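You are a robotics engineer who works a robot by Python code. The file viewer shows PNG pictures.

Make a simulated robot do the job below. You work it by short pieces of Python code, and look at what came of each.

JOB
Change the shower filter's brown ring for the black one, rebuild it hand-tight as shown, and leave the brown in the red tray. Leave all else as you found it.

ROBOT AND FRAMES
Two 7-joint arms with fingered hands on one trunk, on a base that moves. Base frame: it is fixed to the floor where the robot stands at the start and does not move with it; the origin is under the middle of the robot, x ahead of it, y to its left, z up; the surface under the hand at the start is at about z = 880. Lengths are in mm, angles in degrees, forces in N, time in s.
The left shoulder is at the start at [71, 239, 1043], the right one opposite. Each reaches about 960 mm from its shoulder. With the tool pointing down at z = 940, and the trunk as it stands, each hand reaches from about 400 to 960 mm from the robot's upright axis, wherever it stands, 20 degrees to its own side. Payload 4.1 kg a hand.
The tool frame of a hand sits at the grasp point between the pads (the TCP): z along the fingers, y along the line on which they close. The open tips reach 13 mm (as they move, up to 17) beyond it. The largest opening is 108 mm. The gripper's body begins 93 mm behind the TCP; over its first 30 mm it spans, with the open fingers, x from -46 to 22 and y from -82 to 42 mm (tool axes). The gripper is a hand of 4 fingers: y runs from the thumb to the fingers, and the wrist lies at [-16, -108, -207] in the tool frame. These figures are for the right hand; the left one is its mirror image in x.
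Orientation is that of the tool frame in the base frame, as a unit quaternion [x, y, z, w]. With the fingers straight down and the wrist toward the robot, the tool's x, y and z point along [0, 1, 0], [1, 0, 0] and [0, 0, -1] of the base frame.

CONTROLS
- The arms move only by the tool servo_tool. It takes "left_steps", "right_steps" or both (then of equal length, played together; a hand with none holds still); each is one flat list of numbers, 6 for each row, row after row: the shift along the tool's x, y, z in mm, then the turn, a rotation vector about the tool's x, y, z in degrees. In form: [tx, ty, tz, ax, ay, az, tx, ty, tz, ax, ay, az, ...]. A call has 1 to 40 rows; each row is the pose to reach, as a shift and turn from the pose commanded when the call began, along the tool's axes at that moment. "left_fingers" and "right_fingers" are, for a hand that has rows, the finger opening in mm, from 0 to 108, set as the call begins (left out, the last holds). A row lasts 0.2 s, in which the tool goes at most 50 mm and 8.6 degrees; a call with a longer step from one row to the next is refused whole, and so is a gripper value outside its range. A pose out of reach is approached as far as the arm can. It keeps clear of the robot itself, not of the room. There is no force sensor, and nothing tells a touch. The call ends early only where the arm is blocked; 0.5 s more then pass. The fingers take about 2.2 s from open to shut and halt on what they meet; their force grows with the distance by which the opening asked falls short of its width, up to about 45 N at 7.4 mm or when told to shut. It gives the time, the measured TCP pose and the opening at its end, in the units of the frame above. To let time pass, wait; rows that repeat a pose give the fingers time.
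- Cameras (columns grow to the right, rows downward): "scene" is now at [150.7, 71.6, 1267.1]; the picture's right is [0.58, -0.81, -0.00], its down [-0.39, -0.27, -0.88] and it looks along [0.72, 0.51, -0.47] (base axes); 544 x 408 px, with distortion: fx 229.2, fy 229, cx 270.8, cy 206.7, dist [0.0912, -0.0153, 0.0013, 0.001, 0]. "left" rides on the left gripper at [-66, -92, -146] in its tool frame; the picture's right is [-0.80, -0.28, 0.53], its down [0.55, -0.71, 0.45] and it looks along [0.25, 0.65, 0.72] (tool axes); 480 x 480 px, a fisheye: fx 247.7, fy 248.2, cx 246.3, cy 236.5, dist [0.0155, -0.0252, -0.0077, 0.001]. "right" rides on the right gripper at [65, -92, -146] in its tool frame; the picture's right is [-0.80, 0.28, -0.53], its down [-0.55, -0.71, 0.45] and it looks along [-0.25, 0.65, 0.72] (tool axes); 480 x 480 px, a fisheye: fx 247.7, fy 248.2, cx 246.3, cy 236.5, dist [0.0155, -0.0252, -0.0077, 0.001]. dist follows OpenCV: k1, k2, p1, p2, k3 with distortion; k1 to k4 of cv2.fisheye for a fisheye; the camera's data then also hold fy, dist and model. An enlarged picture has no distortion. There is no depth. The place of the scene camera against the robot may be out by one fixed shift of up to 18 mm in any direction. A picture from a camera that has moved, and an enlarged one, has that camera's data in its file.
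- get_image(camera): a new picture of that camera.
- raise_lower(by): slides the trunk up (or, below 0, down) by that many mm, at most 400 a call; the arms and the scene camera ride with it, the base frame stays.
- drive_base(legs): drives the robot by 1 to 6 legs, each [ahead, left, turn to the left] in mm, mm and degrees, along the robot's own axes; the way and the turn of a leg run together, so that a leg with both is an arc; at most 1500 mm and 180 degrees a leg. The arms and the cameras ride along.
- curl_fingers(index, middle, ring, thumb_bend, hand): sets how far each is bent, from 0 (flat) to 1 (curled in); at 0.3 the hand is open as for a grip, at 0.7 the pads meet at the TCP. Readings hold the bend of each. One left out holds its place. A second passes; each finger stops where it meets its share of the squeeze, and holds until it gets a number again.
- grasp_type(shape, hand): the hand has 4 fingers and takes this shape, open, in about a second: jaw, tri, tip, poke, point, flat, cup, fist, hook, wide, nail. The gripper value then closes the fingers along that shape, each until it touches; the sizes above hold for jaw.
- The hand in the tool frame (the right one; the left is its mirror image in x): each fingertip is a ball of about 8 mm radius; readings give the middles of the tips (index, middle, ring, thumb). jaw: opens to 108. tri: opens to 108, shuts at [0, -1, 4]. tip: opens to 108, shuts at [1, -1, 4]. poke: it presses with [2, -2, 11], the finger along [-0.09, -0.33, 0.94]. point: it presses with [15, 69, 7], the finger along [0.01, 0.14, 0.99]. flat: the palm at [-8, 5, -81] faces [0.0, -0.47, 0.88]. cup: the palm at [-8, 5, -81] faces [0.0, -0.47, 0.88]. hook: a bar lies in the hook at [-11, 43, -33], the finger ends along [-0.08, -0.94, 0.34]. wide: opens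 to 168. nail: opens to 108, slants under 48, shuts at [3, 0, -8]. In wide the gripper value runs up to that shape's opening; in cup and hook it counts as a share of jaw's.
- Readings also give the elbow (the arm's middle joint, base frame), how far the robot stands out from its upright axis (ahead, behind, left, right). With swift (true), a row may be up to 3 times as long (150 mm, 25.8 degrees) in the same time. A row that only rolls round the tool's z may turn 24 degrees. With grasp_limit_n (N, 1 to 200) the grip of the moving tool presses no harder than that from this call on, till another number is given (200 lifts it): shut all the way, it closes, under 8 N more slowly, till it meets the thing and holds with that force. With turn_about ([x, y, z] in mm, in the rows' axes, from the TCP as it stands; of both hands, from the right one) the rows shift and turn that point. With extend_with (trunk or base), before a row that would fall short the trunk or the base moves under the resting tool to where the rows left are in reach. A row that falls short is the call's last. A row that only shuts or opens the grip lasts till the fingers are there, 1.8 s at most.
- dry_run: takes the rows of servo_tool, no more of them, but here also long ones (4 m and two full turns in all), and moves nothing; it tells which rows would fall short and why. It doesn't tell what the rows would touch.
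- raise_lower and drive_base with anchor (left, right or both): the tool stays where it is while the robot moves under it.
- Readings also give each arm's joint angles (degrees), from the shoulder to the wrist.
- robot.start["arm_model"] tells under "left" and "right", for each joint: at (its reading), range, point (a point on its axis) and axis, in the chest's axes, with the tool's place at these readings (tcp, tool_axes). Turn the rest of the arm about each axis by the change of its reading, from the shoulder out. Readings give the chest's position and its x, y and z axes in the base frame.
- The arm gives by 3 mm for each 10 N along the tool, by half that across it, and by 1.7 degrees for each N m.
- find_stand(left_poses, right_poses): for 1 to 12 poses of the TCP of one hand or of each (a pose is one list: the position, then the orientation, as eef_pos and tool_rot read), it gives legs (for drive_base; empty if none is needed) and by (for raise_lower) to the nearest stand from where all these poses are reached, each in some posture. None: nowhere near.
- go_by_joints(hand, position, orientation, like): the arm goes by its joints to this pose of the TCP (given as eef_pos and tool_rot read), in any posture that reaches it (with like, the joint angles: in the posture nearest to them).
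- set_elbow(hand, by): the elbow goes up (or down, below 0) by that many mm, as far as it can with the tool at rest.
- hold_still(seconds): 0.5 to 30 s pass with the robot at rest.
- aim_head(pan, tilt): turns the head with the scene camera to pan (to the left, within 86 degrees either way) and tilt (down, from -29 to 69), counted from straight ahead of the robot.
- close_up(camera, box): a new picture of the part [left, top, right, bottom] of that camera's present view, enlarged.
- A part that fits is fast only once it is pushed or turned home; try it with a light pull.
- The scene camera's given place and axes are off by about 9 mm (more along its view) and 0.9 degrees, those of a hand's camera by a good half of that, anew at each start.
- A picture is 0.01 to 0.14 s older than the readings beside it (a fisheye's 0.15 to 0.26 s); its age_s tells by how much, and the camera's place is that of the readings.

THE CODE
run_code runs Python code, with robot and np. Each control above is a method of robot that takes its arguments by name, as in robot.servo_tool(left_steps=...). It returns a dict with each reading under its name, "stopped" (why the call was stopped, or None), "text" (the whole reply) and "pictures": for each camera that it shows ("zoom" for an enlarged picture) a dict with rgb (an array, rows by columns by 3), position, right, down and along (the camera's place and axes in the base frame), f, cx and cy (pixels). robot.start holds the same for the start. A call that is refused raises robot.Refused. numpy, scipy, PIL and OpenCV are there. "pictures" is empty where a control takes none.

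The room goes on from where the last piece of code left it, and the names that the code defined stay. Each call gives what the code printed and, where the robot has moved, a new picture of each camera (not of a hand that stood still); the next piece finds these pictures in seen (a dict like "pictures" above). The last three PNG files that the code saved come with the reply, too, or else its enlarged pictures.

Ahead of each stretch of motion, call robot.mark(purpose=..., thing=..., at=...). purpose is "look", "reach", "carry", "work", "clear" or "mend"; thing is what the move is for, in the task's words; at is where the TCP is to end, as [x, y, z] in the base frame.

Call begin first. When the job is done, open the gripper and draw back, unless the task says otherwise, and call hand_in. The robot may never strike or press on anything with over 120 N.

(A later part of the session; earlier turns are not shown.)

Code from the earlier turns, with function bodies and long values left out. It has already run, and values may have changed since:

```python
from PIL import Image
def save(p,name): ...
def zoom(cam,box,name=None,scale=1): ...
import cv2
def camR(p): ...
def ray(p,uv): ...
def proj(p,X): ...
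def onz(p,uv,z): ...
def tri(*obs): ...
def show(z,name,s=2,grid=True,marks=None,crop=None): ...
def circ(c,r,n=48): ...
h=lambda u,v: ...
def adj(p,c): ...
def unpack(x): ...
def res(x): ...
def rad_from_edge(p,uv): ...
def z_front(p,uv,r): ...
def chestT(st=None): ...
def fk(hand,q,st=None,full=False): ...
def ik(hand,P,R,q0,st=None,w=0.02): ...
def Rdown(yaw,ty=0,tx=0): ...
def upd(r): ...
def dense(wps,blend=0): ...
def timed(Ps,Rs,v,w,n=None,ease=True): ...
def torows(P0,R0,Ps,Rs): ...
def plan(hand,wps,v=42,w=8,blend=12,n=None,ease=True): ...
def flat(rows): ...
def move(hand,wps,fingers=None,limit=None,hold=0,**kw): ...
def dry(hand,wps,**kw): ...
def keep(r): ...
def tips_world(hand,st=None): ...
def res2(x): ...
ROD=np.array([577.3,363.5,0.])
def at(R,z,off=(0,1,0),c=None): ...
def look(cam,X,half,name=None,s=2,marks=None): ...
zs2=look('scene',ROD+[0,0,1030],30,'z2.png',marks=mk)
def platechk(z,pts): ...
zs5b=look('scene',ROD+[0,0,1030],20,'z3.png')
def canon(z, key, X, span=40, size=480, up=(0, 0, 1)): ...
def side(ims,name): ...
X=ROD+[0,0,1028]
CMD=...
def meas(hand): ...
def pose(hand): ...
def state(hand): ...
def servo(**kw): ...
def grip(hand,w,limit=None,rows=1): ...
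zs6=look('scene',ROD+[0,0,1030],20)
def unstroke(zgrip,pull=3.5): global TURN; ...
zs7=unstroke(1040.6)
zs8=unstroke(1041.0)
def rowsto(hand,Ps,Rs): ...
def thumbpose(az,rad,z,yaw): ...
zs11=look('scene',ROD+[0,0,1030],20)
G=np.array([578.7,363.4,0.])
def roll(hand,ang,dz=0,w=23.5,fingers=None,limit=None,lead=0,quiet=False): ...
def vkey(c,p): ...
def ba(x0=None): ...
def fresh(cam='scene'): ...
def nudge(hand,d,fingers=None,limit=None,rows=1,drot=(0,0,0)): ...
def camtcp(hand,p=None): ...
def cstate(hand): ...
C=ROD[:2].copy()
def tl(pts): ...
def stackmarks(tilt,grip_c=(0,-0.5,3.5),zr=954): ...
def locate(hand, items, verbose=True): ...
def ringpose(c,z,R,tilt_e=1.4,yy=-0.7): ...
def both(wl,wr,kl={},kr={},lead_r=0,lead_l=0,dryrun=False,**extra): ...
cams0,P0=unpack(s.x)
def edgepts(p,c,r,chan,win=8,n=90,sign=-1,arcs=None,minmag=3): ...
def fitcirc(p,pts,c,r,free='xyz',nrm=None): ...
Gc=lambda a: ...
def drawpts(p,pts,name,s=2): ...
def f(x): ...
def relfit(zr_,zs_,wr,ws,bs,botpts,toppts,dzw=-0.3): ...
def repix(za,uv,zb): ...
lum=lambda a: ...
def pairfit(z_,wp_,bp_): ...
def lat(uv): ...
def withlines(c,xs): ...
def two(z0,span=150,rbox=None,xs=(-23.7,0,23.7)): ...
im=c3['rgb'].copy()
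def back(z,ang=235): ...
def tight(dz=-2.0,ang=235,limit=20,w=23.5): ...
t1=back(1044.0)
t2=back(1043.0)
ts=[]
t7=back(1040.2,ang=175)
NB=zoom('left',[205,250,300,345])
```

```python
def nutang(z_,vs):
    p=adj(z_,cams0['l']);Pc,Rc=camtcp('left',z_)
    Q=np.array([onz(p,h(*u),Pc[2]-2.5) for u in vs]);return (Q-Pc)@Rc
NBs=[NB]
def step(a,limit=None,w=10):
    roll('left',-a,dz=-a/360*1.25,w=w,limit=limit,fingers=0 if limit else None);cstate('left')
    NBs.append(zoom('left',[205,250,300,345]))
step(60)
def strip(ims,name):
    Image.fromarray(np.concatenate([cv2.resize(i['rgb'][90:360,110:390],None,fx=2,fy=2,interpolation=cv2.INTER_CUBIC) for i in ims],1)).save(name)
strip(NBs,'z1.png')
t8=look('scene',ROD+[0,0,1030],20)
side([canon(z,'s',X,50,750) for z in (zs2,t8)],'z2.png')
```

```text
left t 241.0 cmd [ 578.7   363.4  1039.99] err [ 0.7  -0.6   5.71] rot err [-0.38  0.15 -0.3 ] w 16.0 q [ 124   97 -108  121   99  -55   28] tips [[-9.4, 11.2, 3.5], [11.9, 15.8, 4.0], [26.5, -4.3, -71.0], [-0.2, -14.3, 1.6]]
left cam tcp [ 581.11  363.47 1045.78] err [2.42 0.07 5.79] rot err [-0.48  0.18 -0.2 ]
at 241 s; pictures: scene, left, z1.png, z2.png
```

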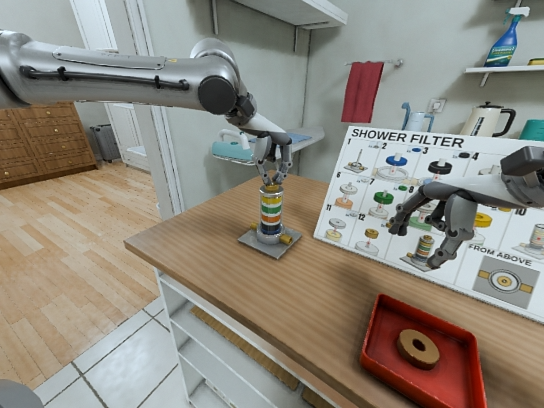

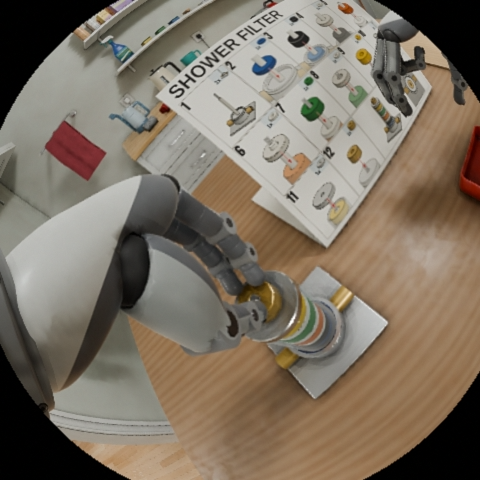

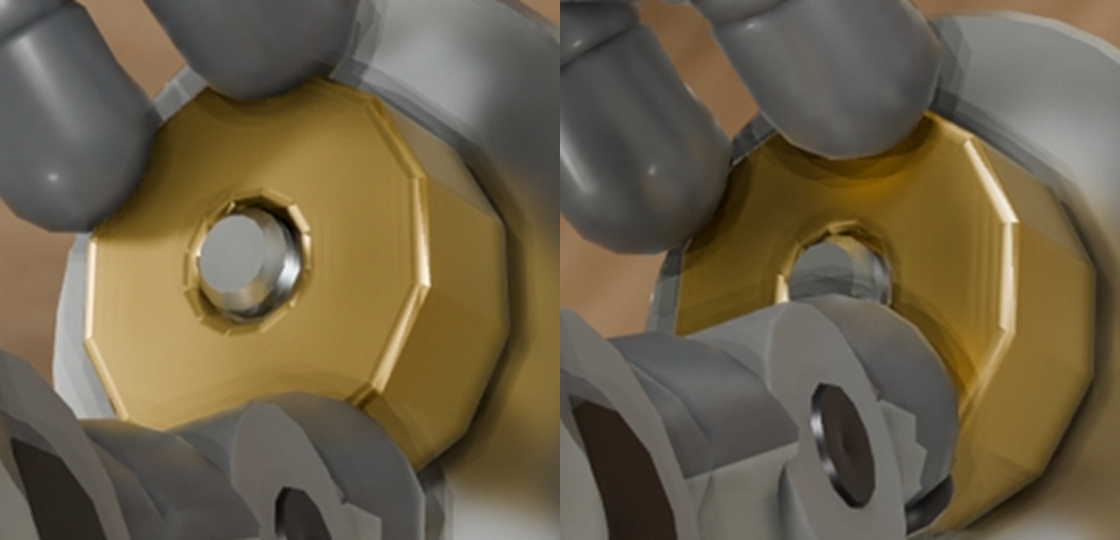

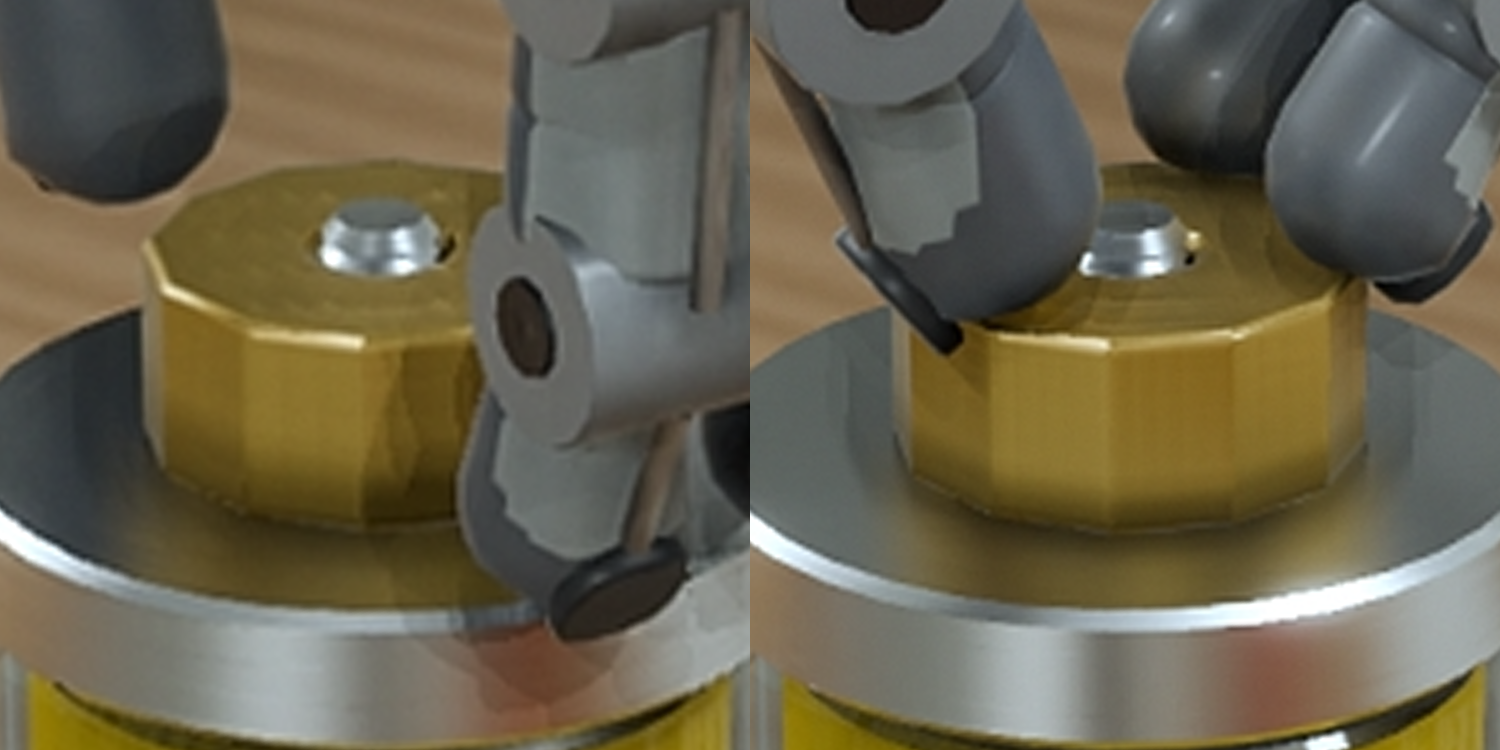

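```python
P,R=CMD['left']
robot.mark(purpose='work',thing='brass nut',at=[578.3,363,1038.5])
servo(left_steps=flat([[0,0,-4,0,0,0]]*3+[[0,0,-1,0,0,0],np.r_[np.array([-0.5,-0.4,-1.8])@R,0,0,0]]),left_fingers=40);state('left')
a=zoom('right',[115,40,165,110]);ca_=canon(a,'r',X,70,700)
grip('left',0,limit=36,rows=6);cstate('left')
a=zoom('right',[115,40,165,110]);side([ca_,canon(a,'r',X,70,700)],'z3.png')
t9=look('scene',ROD+[0,0,1030],20)
side([canon(z,'s',X,50,750) for z in (t8,t9)],'z2.png')
NBs=[zoom('left',[205,250,300,345])]
```

```text
left t 242.4 cmd [ 578.2   363.   1038.19] err [ 1.1  -0.9   0.91] rot err [-0.13  0.19 -0.3 ] w 41.9 q [ 123   97 -108  122   98  -54   29] tips [[-8.9, 28.3, 4.1], [9.0, 27.8, 4.0], [26.7, -8.2, -60.3], [1.8, -28.6, 2.5]]
left t 244.7 cmd [ 578.2   363.   1038.19] err [1.4  0.4  0.31] rot err [-0.23  0.12 -0.21] w 20.1 q [ 123   97 -108  122   98  -54   29] tips [[-9.1, 18.6, 3.5], [8.3, 18.1, 3.3], [26.6, -6.1, -69.9], [1.3, -21.5, 3.2]]
left cam tcp [ 579.73  362.75 1039.34] err [ 1.53 -0.25  1.15] rot err [-0.09  0.25 -0.25]
at 245 s; pictures: scene, left, z3.png, z2.png
```

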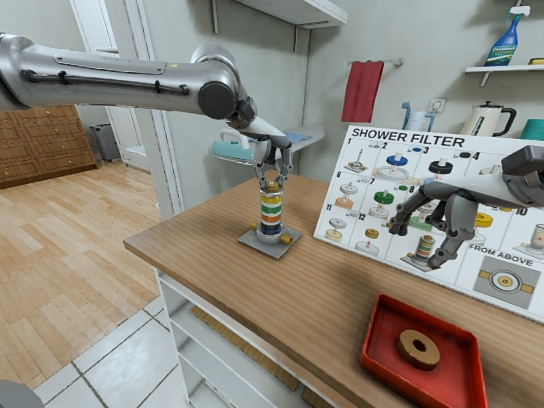

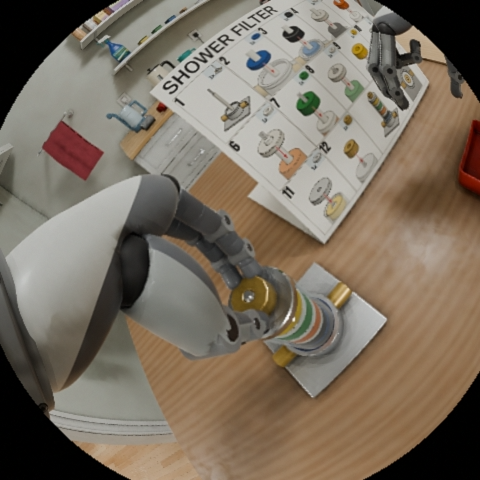

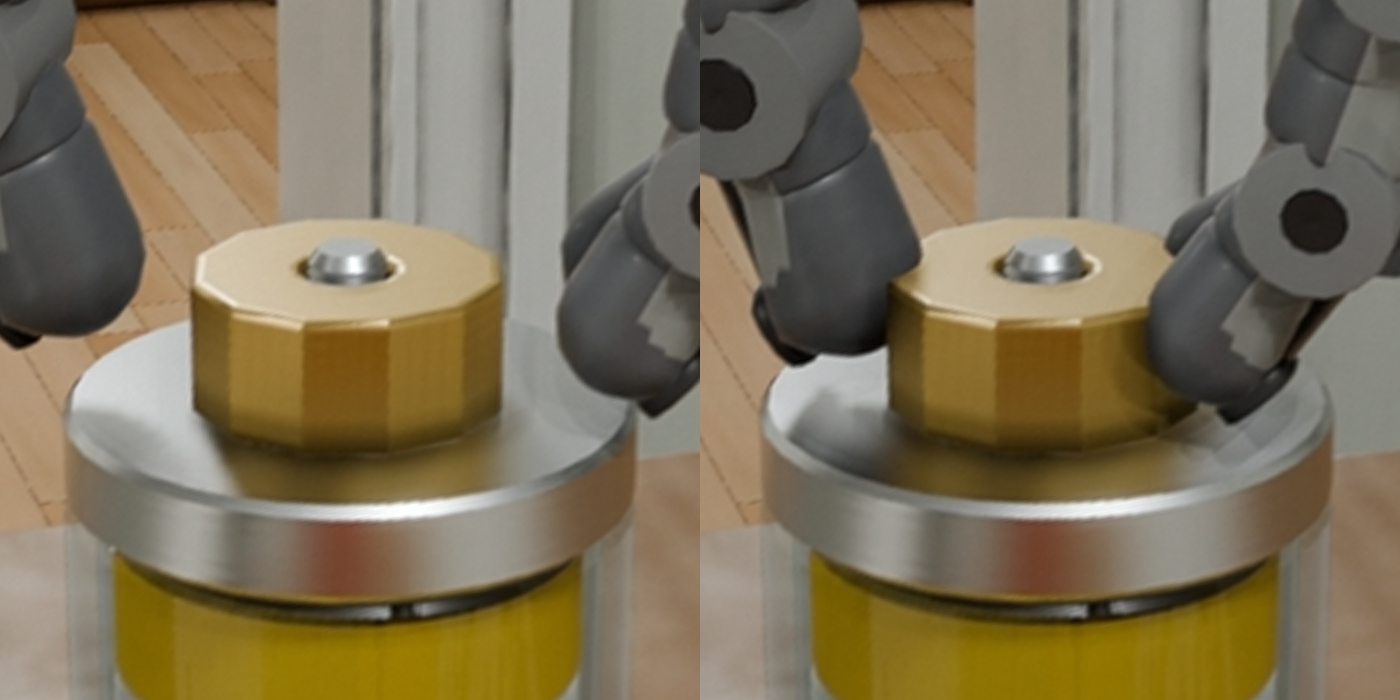

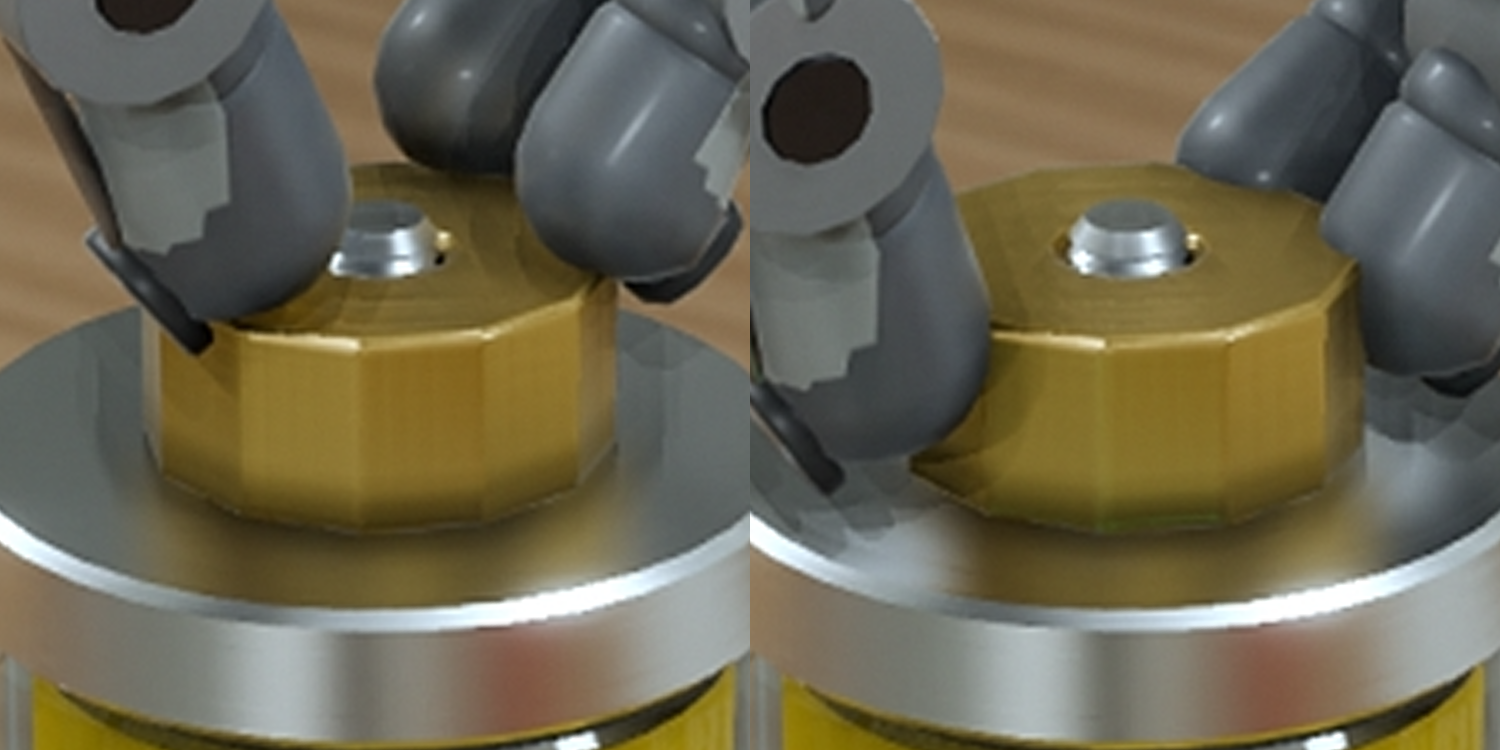

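```python
robot.mark(purpose='work',thing='shower filter nut',at=[578.2,363.0,1038.2])
r=roll('left',-12,w=5)
print(state('left'))
t10=look('scene',ROD_:=np.array([578.45,363.44,1030]),20)
side([canon(z,'s',X,50,750) for z in (t9,t10)],'z2.png')
```

```text
left t 246.0 cmd [ 578.2   363.   1038.19] err [-0.2   1.1   0.31] rot err [-0.  0.  0.] w 19.4 q [ 121   97 -105  118  110  -54   10] tips [[-10.3, 17.7, 3.8], [16.6, 11.7, 1.8], [27.4, -4.7, -71.0], [1.1, -20.3, 1.8]]
left t 246.0 cmd [ 578.2   363.   1038.19] err [-0.2   1.1   0.31] rot err [-0.  0.  0.] w 19.4 q [ 121   97 -105  118  110  -54   10] tips [[-10.3, 17.7, 3.8], [16.6, 11.7, 1.8], [27.4, -4.7, -71.0], [1.1, -20.3, 1.8]]
None
at 246 s; pictures: scene, left, z2.png
```

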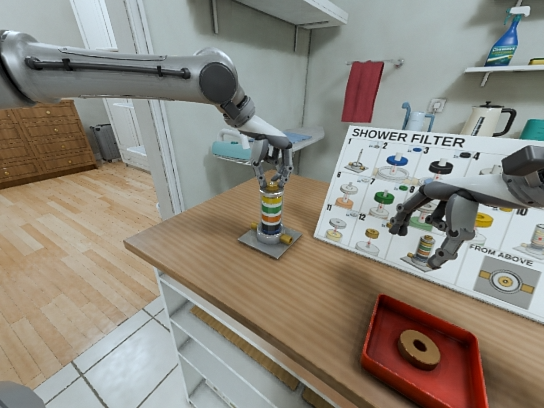

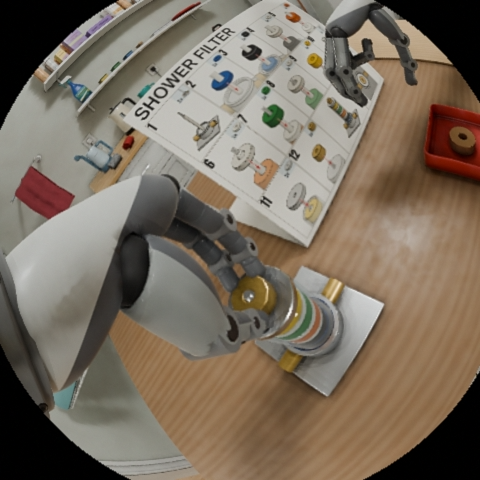

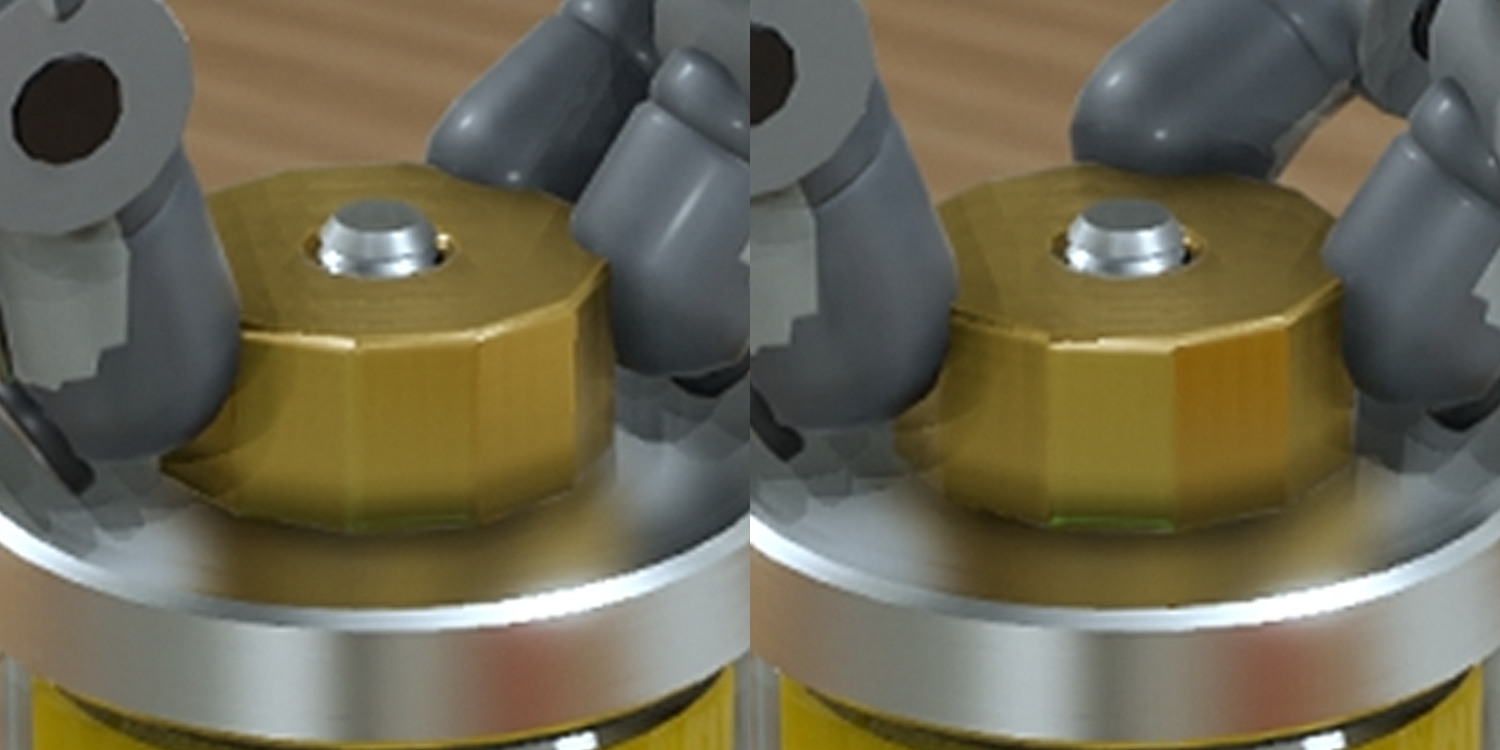

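```python
side([canon(z,'s',X,50,750) for z in (zs2,t10)],'z2.png')
print({k:v for k,v in r.items() if k not in('pictures',)} if isinstance(r,dict) else r)
```

```text
{'stopped': None, 'text': "t: 246.0\nleft_eef_pos: [578.0, 364.1, 1038.5]\nleft_tool_rot: [0.875, 0.485, 0.0, 0.0]\nleft_grip_width: 19.4\nleft_shape: tri\nleft_bend: [0.62, 0.68, 1.0, 0.6]\nleft_fingertips: [[-10.3, 17.7, 3.8], [16.6, 11.7, 1.8], [27.4, -4.7, -71.0], [1.1, -20.3, 1.8]]\nleft_joint angles: [121.2, 96.9, -105.3, 117.6, 109.6, -53.5, 9.5]\nleft_elbow: [178.3, 569.5, 1227.2]\nright_eef_pos: [580.1, 68.6, 1000.9]\nright_tool_rot: [0.417, 0.9, 0.058, -0.117]\nright_grip_width: 68.5\nright_shape: tri\nright_bend: [0.45, 0.45, 0.95, 0.45]\nright_fingertips: [[9.9, 41.1, 4.6], [-8.9, 43.2, 3.8], [-26.8, -7.6, -60.1], [-4.4, -41.7, 2.8]]\nright_joint angles: [84.2, 39.8, -50.3, 91.2, -94.7, 72.2, -146.8]\nright_elbow: [455.6, -357.5, 1080.5]\nleft joints allow a turn about the tool's z of: [170.0, -180.0]\ntrunk travel left (down, up): [-550.0, 390.0]\nrobot x, y, heading: [-0.9, 1.2, -0.1]\nstands out: [655.0, 289.0, 657.0, 433.0]\nchest position: [2.6, 1.5, 1044.3]\nchest axes: [[1.0, 0.0002, -0.0034], [-0.0002, 1.0, -0.002], [0.0034, 0.002, 1.0]]\nhead pan, tilt: [35.5, 27.9]", 't': 246.0, 'left_eef_pos': [578.0, 364.1, 1038.5], 'left_tool_rot': [0.875, 0.485, 0.0, 0.0], 'left_grip_width': 19.4, 'left_shape': 'tri', 'left_bend': [0.62, 0.68, 1.0, 0.6], 'left_fingertips': [[-10.3, 17.7, 3.8], [16.6, 11.7, 1.8], [27.4, -4.7, -71.0], [1.1, -20.3, 1.8]], 'left_joint angles': [121.2, 96.9, -105.3, 117.6, 109.6, -53.5, 9.5], 'left_elbow': [178.3, 569.5, 1227.2], 'right_eef_pos': [580.1, 68.6, 1000.9], 'right_tool_rot': [0.417, 0.9, 0.058, -0.117], 'right_grip_width': 68.5, 'right_shape': 'tri', 'right_bend':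 [0.45, 0.45, 0.95, 0.45], 'right_fingertips': [[9.9, 41.1, 4.6], [-8.9, 43.2, 3.8], [-26.8, -7.6, -60.1], [-4.4, -41.7, 2.8]], 'right_joint angles': [84.2, 39.8, -50.3, 91.2, -94.7, 72.2, -146.8], 'right_elbow': [455.6, -357.5, 1080.5], "left joints allow a turn about the tool's z of": [170.0, -180.0], 'trunk travel left (down, up)': [-550.0, 390.0], 'robot x, y, heading': [-0.9, 1.2, -0.1], 'stands out': [655.0, 289.0, 657.0, 433.0], 'chest position': [2.6, 1.5, 1044.3], 'chest axes': [[1.0, 0.0002, -0.0034], [-0.0002, 1.0, -0.002], [0.0034, 0.002, 1.0]], 'head pan, tilt': [35.5, 27.9]}
at 246 s; pictures: z2.png
```

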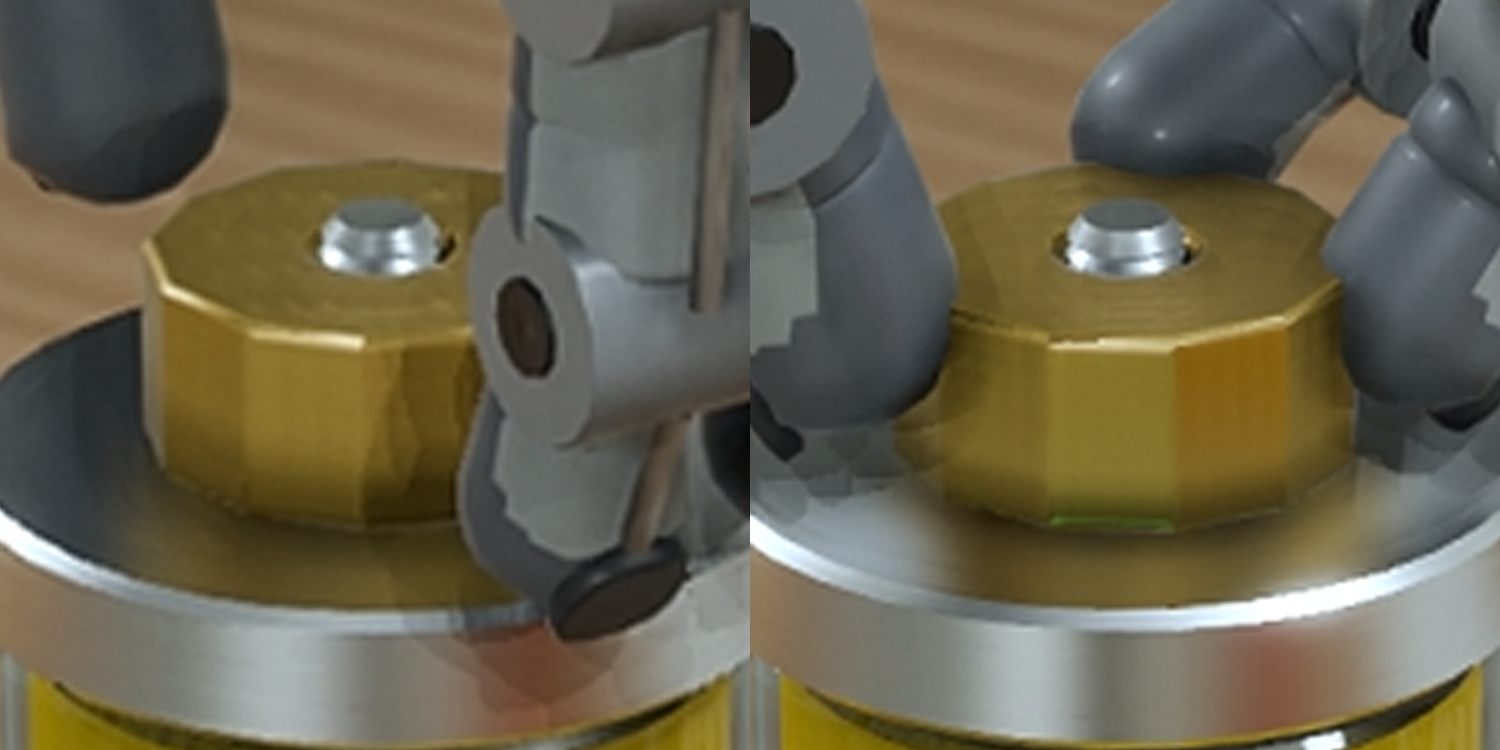

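```python
cs_=[canon(z,'s',X,50,750) for z in (zs2,t8,t9,t10)]
from PIL import Image
ims=[cv2.resize(c['rgb'][150:560,230:500],None,fx=1.6,fy=1.6,interpolation=cv2.INTER_CUBIC) for c in cs_]
Image.fromarray(np.hstack(ims)).save('z2.png')
for c,col in zip(cs_,(345,345,340,360)):
    g=c['rgb'].astype(float).mean(2)
    prof=g[:,col-4:col+5].mean(1)
    k=np.argmax(prof[320:370])+320
    w=np.clip(prof[k-6:k+7]-prof[k-6:k+7].min(),0,None)**2
    top=(np.arange(k-6,k+7)*w).sum()/w.sum()
    b=c['rgb'][:,365:395,2].astype(float).mean(1)
    d=np.diff(b);k1=np.argmax(d[185:215])+185;k2=np.argmin(d[265:290])+265
    print('edge glint',top,'rod top',k1,'rod bottom',k2)
```

```text
edge glint 340.4701758850283 rod top 196 rod bottom 276
edge glint 343.01932114328275 rod top 199 rod bottom 276
edge glint 342.5207869123487 rod top 197 rod bottom 278
edge glint 343.4418696571131 rod top 196 rod bottom 277
at 246 s; pictures: z2.png
```

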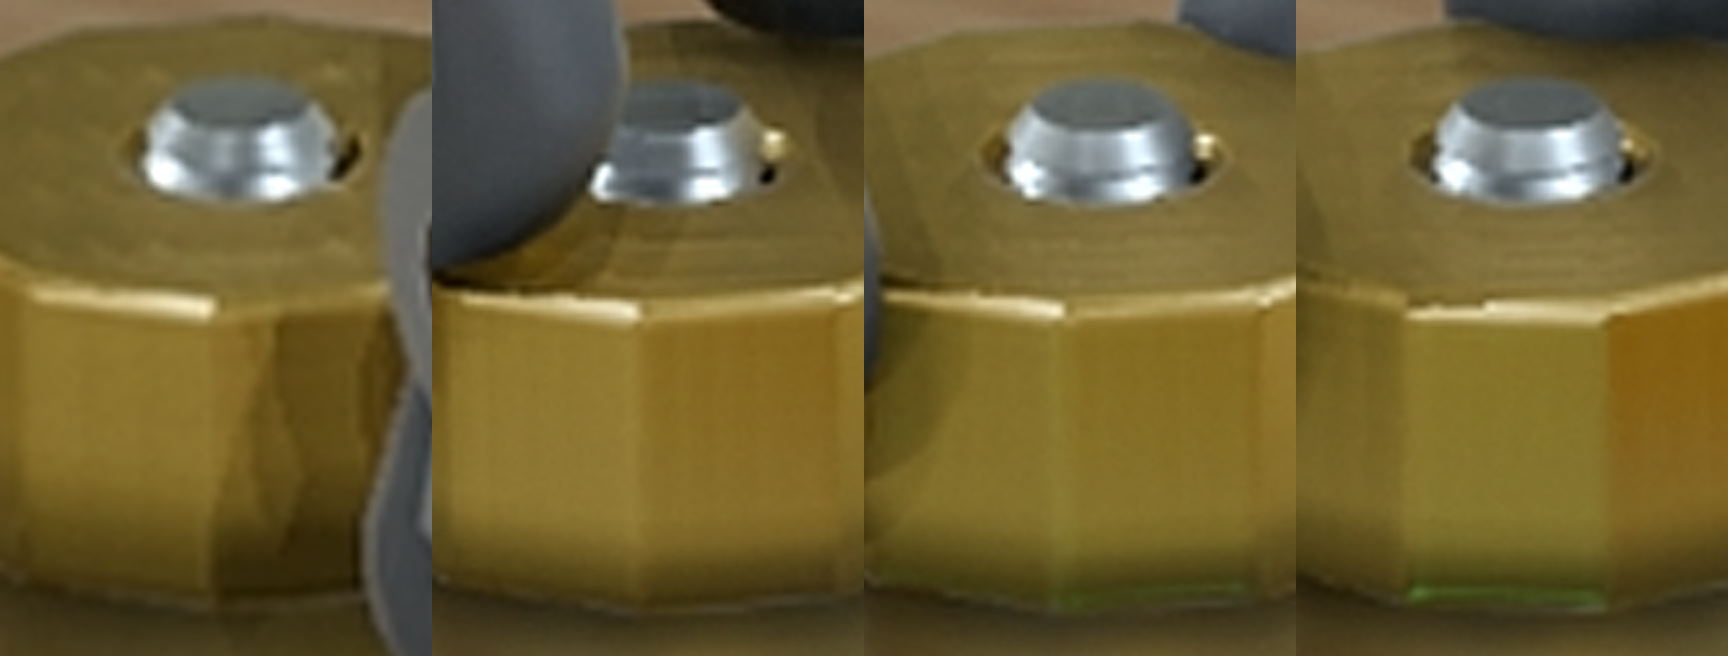

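```python
robot.mark(purpose='work',thing='shower filter nut',at=[578.2,363.0,1038.1])
r=roll('left',-20,dz=-0.1,w=7)
t11=look('scene',ROD_,20)
side([canon(z,'s',X,50,750) for z in (t10,t11)],'z2.png')
```

```text
left t 247.4 cmd [ 578.2   363.   1038.09] err [3.   2.5  1.31] rot err [-0.65  0.14 -0.43] w 17.8 q [ 117   95 -100  108  127  -58  -21] tips [[-11.9, 19.3, 5.9], [13.5, 14.2, 2.7], [27.4, -4.7, -71.0], [1.1, -18.9, 2.3]]
at 247 s; pictures: scene, left, z2.png
```

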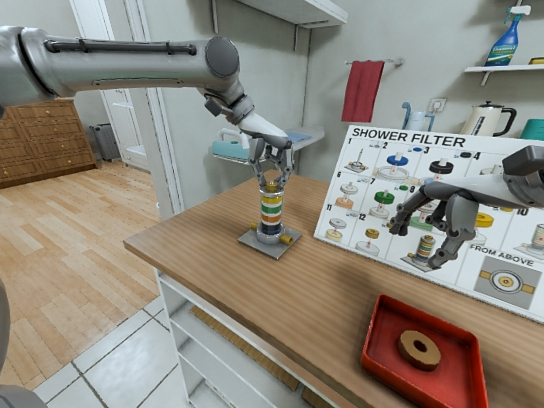

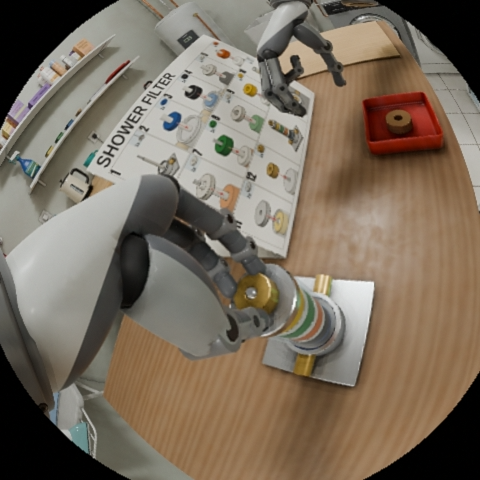

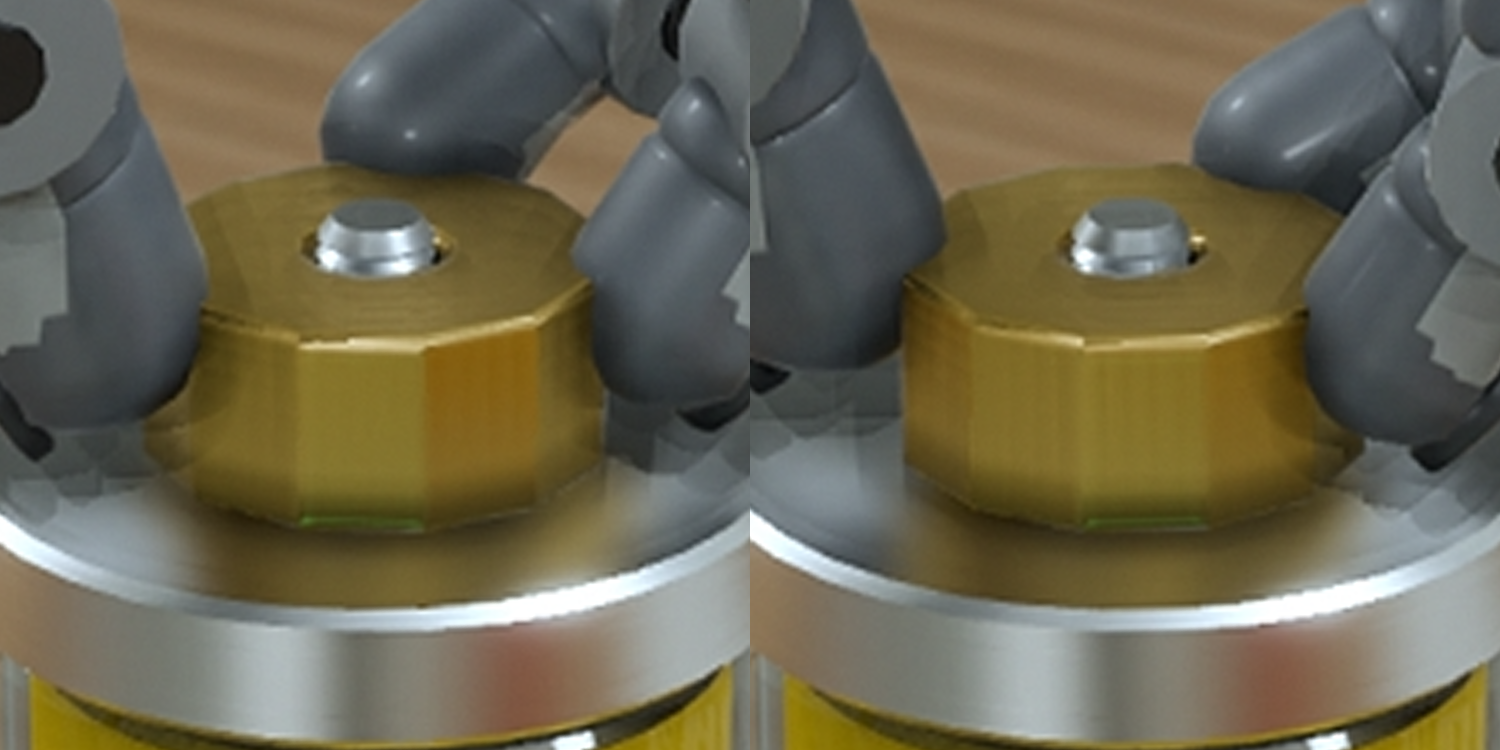

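```python
import linecache
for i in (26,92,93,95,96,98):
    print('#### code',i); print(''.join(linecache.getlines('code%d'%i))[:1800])
ims=[canon(z,'s',X,50,750)['rgb'][60:600,230:530] for z in (zs2,zs5b,zs6,zs7,zs8,t11)]
Image.fromarray(np.hstack(ims)).save('z2.png')
```

```text
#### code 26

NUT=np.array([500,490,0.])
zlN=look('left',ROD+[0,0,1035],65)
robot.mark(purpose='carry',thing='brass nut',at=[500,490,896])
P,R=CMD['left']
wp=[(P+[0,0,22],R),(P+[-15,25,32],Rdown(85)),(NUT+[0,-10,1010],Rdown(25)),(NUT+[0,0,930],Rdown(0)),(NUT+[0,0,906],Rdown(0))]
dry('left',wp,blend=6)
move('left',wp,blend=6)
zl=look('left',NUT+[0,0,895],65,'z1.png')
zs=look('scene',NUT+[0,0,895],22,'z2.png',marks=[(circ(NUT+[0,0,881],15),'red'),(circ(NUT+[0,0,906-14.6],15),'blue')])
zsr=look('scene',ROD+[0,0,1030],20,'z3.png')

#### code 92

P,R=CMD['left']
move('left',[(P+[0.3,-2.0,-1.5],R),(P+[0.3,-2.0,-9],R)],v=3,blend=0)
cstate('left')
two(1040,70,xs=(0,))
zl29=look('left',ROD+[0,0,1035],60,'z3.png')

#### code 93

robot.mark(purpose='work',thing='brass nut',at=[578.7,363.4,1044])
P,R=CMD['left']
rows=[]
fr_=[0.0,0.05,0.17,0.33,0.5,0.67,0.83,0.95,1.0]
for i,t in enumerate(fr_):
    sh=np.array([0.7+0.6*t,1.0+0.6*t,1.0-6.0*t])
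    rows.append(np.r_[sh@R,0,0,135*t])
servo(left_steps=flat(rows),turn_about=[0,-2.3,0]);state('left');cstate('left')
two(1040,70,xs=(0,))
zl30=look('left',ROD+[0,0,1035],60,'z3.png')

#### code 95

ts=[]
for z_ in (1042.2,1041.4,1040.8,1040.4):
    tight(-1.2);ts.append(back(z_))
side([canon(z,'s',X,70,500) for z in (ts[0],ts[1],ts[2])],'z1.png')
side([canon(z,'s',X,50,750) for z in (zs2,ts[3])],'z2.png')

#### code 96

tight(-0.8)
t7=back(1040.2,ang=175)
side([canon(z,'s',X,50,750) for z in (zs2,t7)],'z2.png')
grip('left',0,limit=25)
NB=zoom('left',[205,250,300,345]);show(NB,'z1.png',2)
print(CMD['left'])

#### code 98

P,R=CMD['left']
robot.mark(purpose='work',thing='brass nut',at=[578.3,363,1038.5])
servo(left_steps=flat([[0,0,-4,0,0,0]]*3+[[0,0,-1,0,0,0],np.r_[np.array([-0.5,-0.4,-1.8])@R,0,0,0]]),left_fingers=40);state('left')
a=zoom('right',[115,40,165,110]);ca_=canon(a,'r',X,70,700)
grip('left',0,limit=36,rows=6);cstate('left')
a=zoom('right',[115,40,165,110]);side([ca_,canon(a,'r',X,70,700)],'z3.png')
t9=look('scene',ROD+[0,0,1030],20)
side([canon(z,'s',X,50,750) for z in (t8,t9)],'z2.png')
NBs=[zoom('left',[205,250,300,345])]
at 247 s; pictures: z2.png
```

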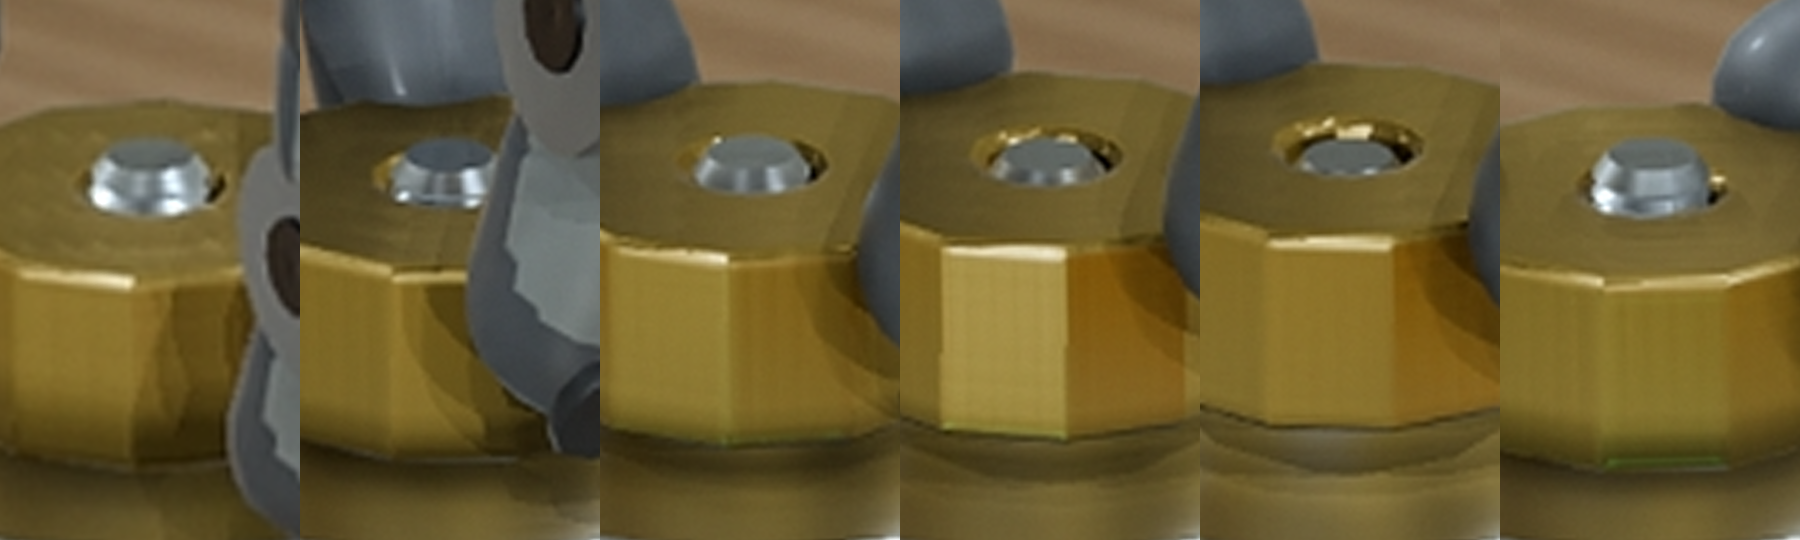

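```python
p=robot.get_image(camera='left')
print(p['text'][:900])
a=zoom('left',[250,150,310,225]);b=zoom('scene',[345,210,395,265])
side([a,b],'z1.png') if a['rgb'].shape==b['rgb'].shape else (show(a,'z1.png',2),show(b,'z2.png',2))
c=zoom('scene',[255,165,290,250]);show(c,'z3.png',2)
```

```text
taken
at 247 s; pictures: z1.png, z2.png, z3.png
```

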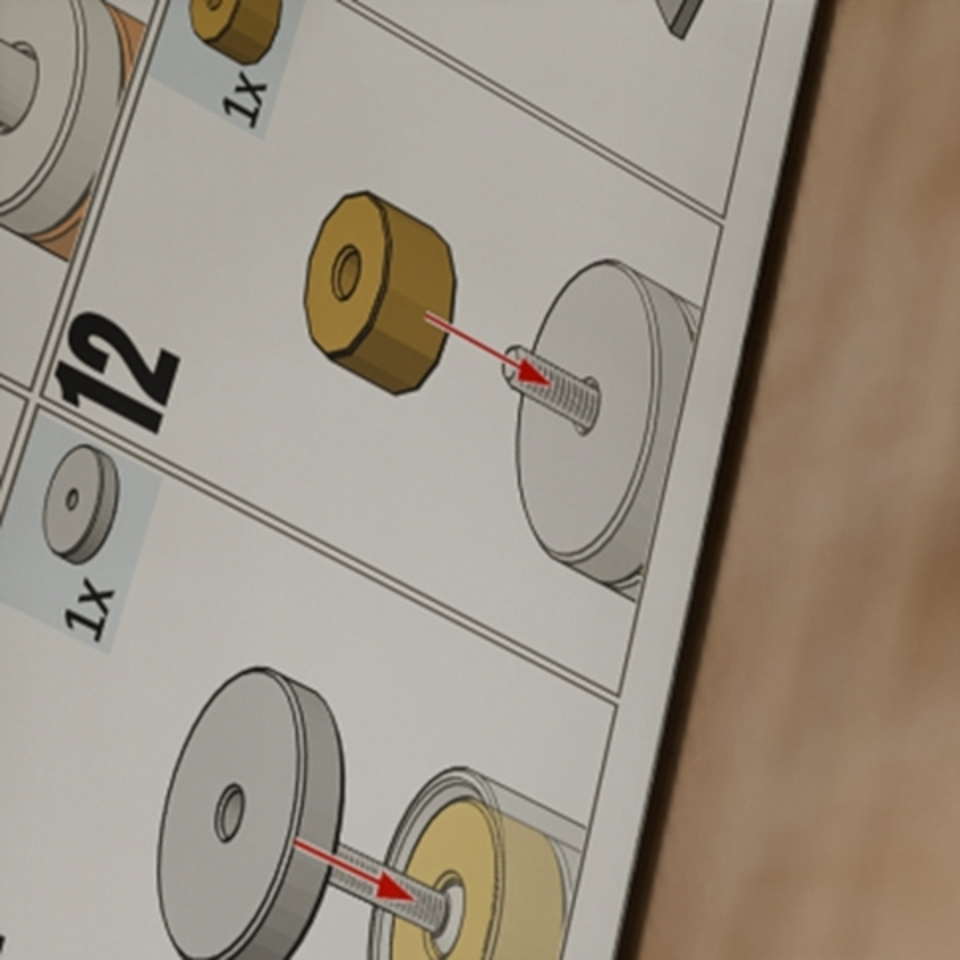

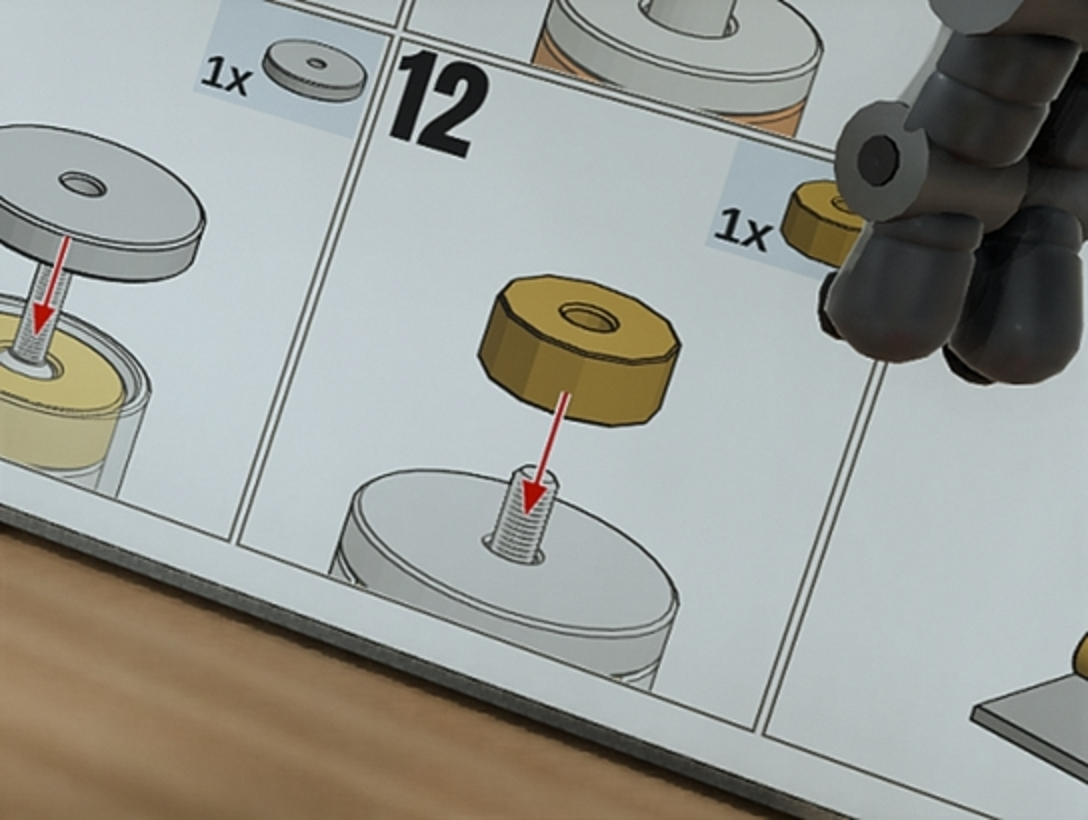

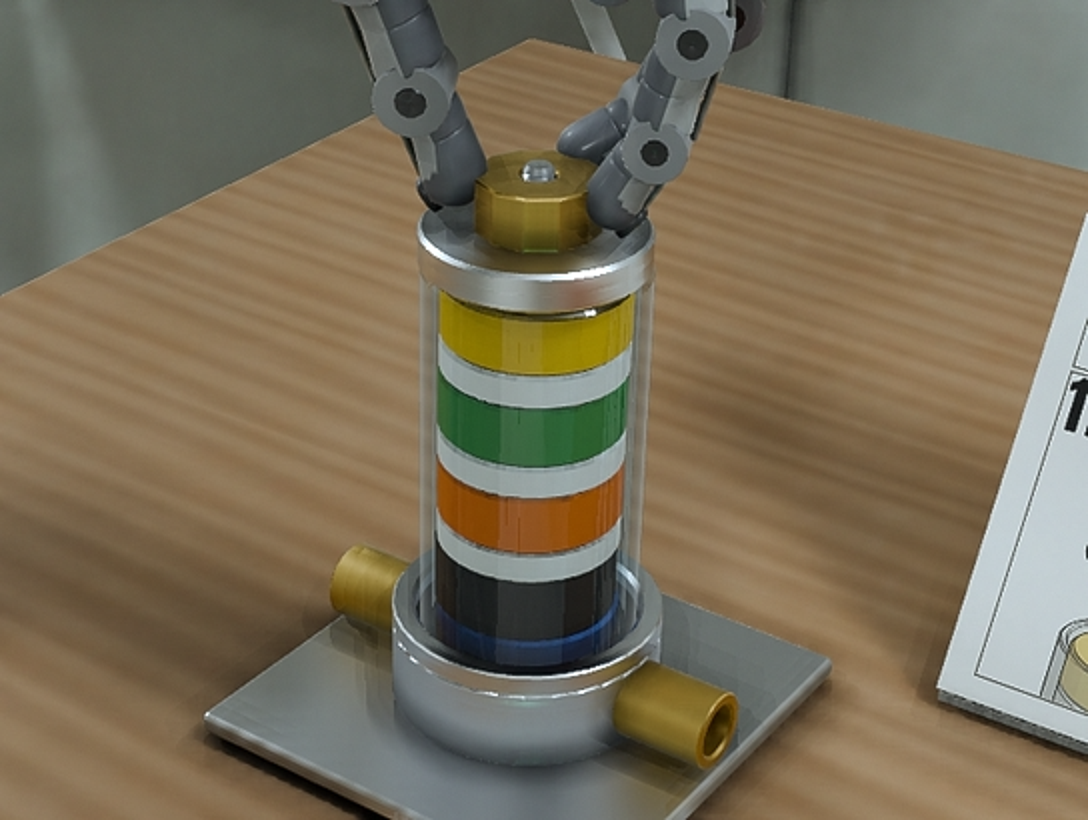

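```python
import matplotlib
from PIL import ImageDraw
names=['zs2','t7','t8','t9','t10','t11']
C=[canon(globals()[n],'s',X,50,1500)['rgb'] for n in names]
for n in names: print(n,globals()[n]['position'],globals()[n]['f'])
def rowstrip(r0,r1,c0,c1,s):
    ims=[]
    for c in C:
        im=cv2.resize(c[r0:r1,c0:c1],None,fx=s,fy=s,interpolation=cv2.INTER_CUBIC).copy()
        ims.append(im)
    return np.hstack(ims)
im=np.vstack([rowstrip(370,570,600,900,1),rowstrip(640,740,600,900,1),rowstrip(1000,1120,600,900,1),rowstrip(1190,1290,600,900,1),rowstrip(1420,1500,600,900,1)])
Image.fromarray(im).save('z1.png')
from scipy.ndimage import gaussian_filter1d as gf
def edge(c,r0,r1,c0,c1,sign,ch=None):
    g=c[r0:r1,c0:c1].astype(float);g=g.mean(2) if ch is None else g[...,ch]
    d=sign*gf(g.mean(1),2,order=1);k=np.argmax(d[3:-3])+3
    return r0+k+0.5*(d[k-1]-d[k+1])/(d[k-1]-2*d[k]+d[k+1])
for n,c in zip(names,C):
    print(n,'rodtop %.1f'%edge(c,380,415,740,775,1,2),'hole front %.1f'%edge(c,535,570,735,775,-1,2),'cap rim top %.1f'%edge(c,1195,1240,720,790,1,2),'cap rim low %.1f'%edge(c,1240,1280,720,790,-1,2),'cap bottom %.1f'%edge(c,1450,1498,720,790,-1,2))
```

```text
Traceback (most recent call last):
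  File "code108", line 1, in <module>
    import matplotlib
ModuleNotFoundError: No module named 'matplotlib'
at 247 s; pictures: none, as the robot has not moved
```

```python
names=['zs2','t7','t8','t9','t10','t11']
C=[canon(globals()[n],'s',X,50,1500)['rgb'] for n in names]
for n in names: print(n,globals()[n]['position'],globals()[n]['f'])
def rowstrip(r0,r1,c0,c1,s):
    return np.hstack([cv2.resize(c[r0:r1,c0:c1],None,fx=s,fy=s,interpolation=cv2.INTER_CUBIC) for c in C])
im=np.vstack([rowstrip(370,570,600,900,1),rowstrip(640,740,600,900,1),rowstrip(1000,1120,600,900,1),rowstrip(1190,1290,600,900,1),rowstrip(1420,1500,600,900,1)])
Image.fromarray(im).save('z1.png')
from scipy.ndimage import gaussian_filter1d as gf
def edge(c,r0,r1,c0,c1,sign,ch=None):
    g=c[r0:r1,c0:c1].astype(float);g=g.mean(2) if ch is None else g[...,ch]
    d=sign*gf(g.mean(1),2,order=1);k=np.argmax(d[3:-3])+3
    return r0+k+0.5*(d[k-1]-d[k+1])/(d[k-1]-2*d[k]+d[k+1])
for n,c in zip(names,C):
    print(n,'rodtop %.1f'%edge(c,380,415,740,775,1,2),'hole front %.1f'%edge(c,535,570,735,775,-1,2),'cap rim top %.1f'%edge(c,1195,1240,720,790,1,2),'cap rim low %.1f'%edge(c,1240,1280,720,790,-1,2),'cap bottom %.1f'%edge(c,1450,1498,720,790,-1,2))
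```

```text
zs2 [ 152.1   71.  1267.2] 1567.2
t7 [ 151.8   70.2 1267.1] 2349.4
t8 [ 150.    69.8 1267.9] 2349.4
t9 [ 151.3   70.9 1267.6] 2349.4
t10 [ 150.7   71.4 1267.6] 2349.4
t11 [ 152.1   71.9 1267.5] 2349.4
zs2 rodtop 394.1 hole front 561.7 cap rim top 1223.1 cap rim low 1265.5 cap bottom 1494.4
t7 rodtop 398.9 hole front 568.0 cap rim top 1216.0 cap rim low 1254.6 cap bottom 1478.6
t8 rodtop 397.8 hole front 560.0 cap rim top 1219.3 cap rim low 1262.8 cap bottom 1480.3
t9 rodtop 396.1 hole front 558.2 cap rim top 1220.7 cap rim low 1261.3 cap bottom 1480.7
t10 rodtop 396.2 hole front 556.4 cap rim top 1219.6 cap rim low 1261.0 cap bottom 1494.1
t11 rodtop 393.0 hole front 557.8 cap rim top 1217.0 cap rim low 1261.1 cap bottom 1481.7
at 247 s; pictures: z1.png
```

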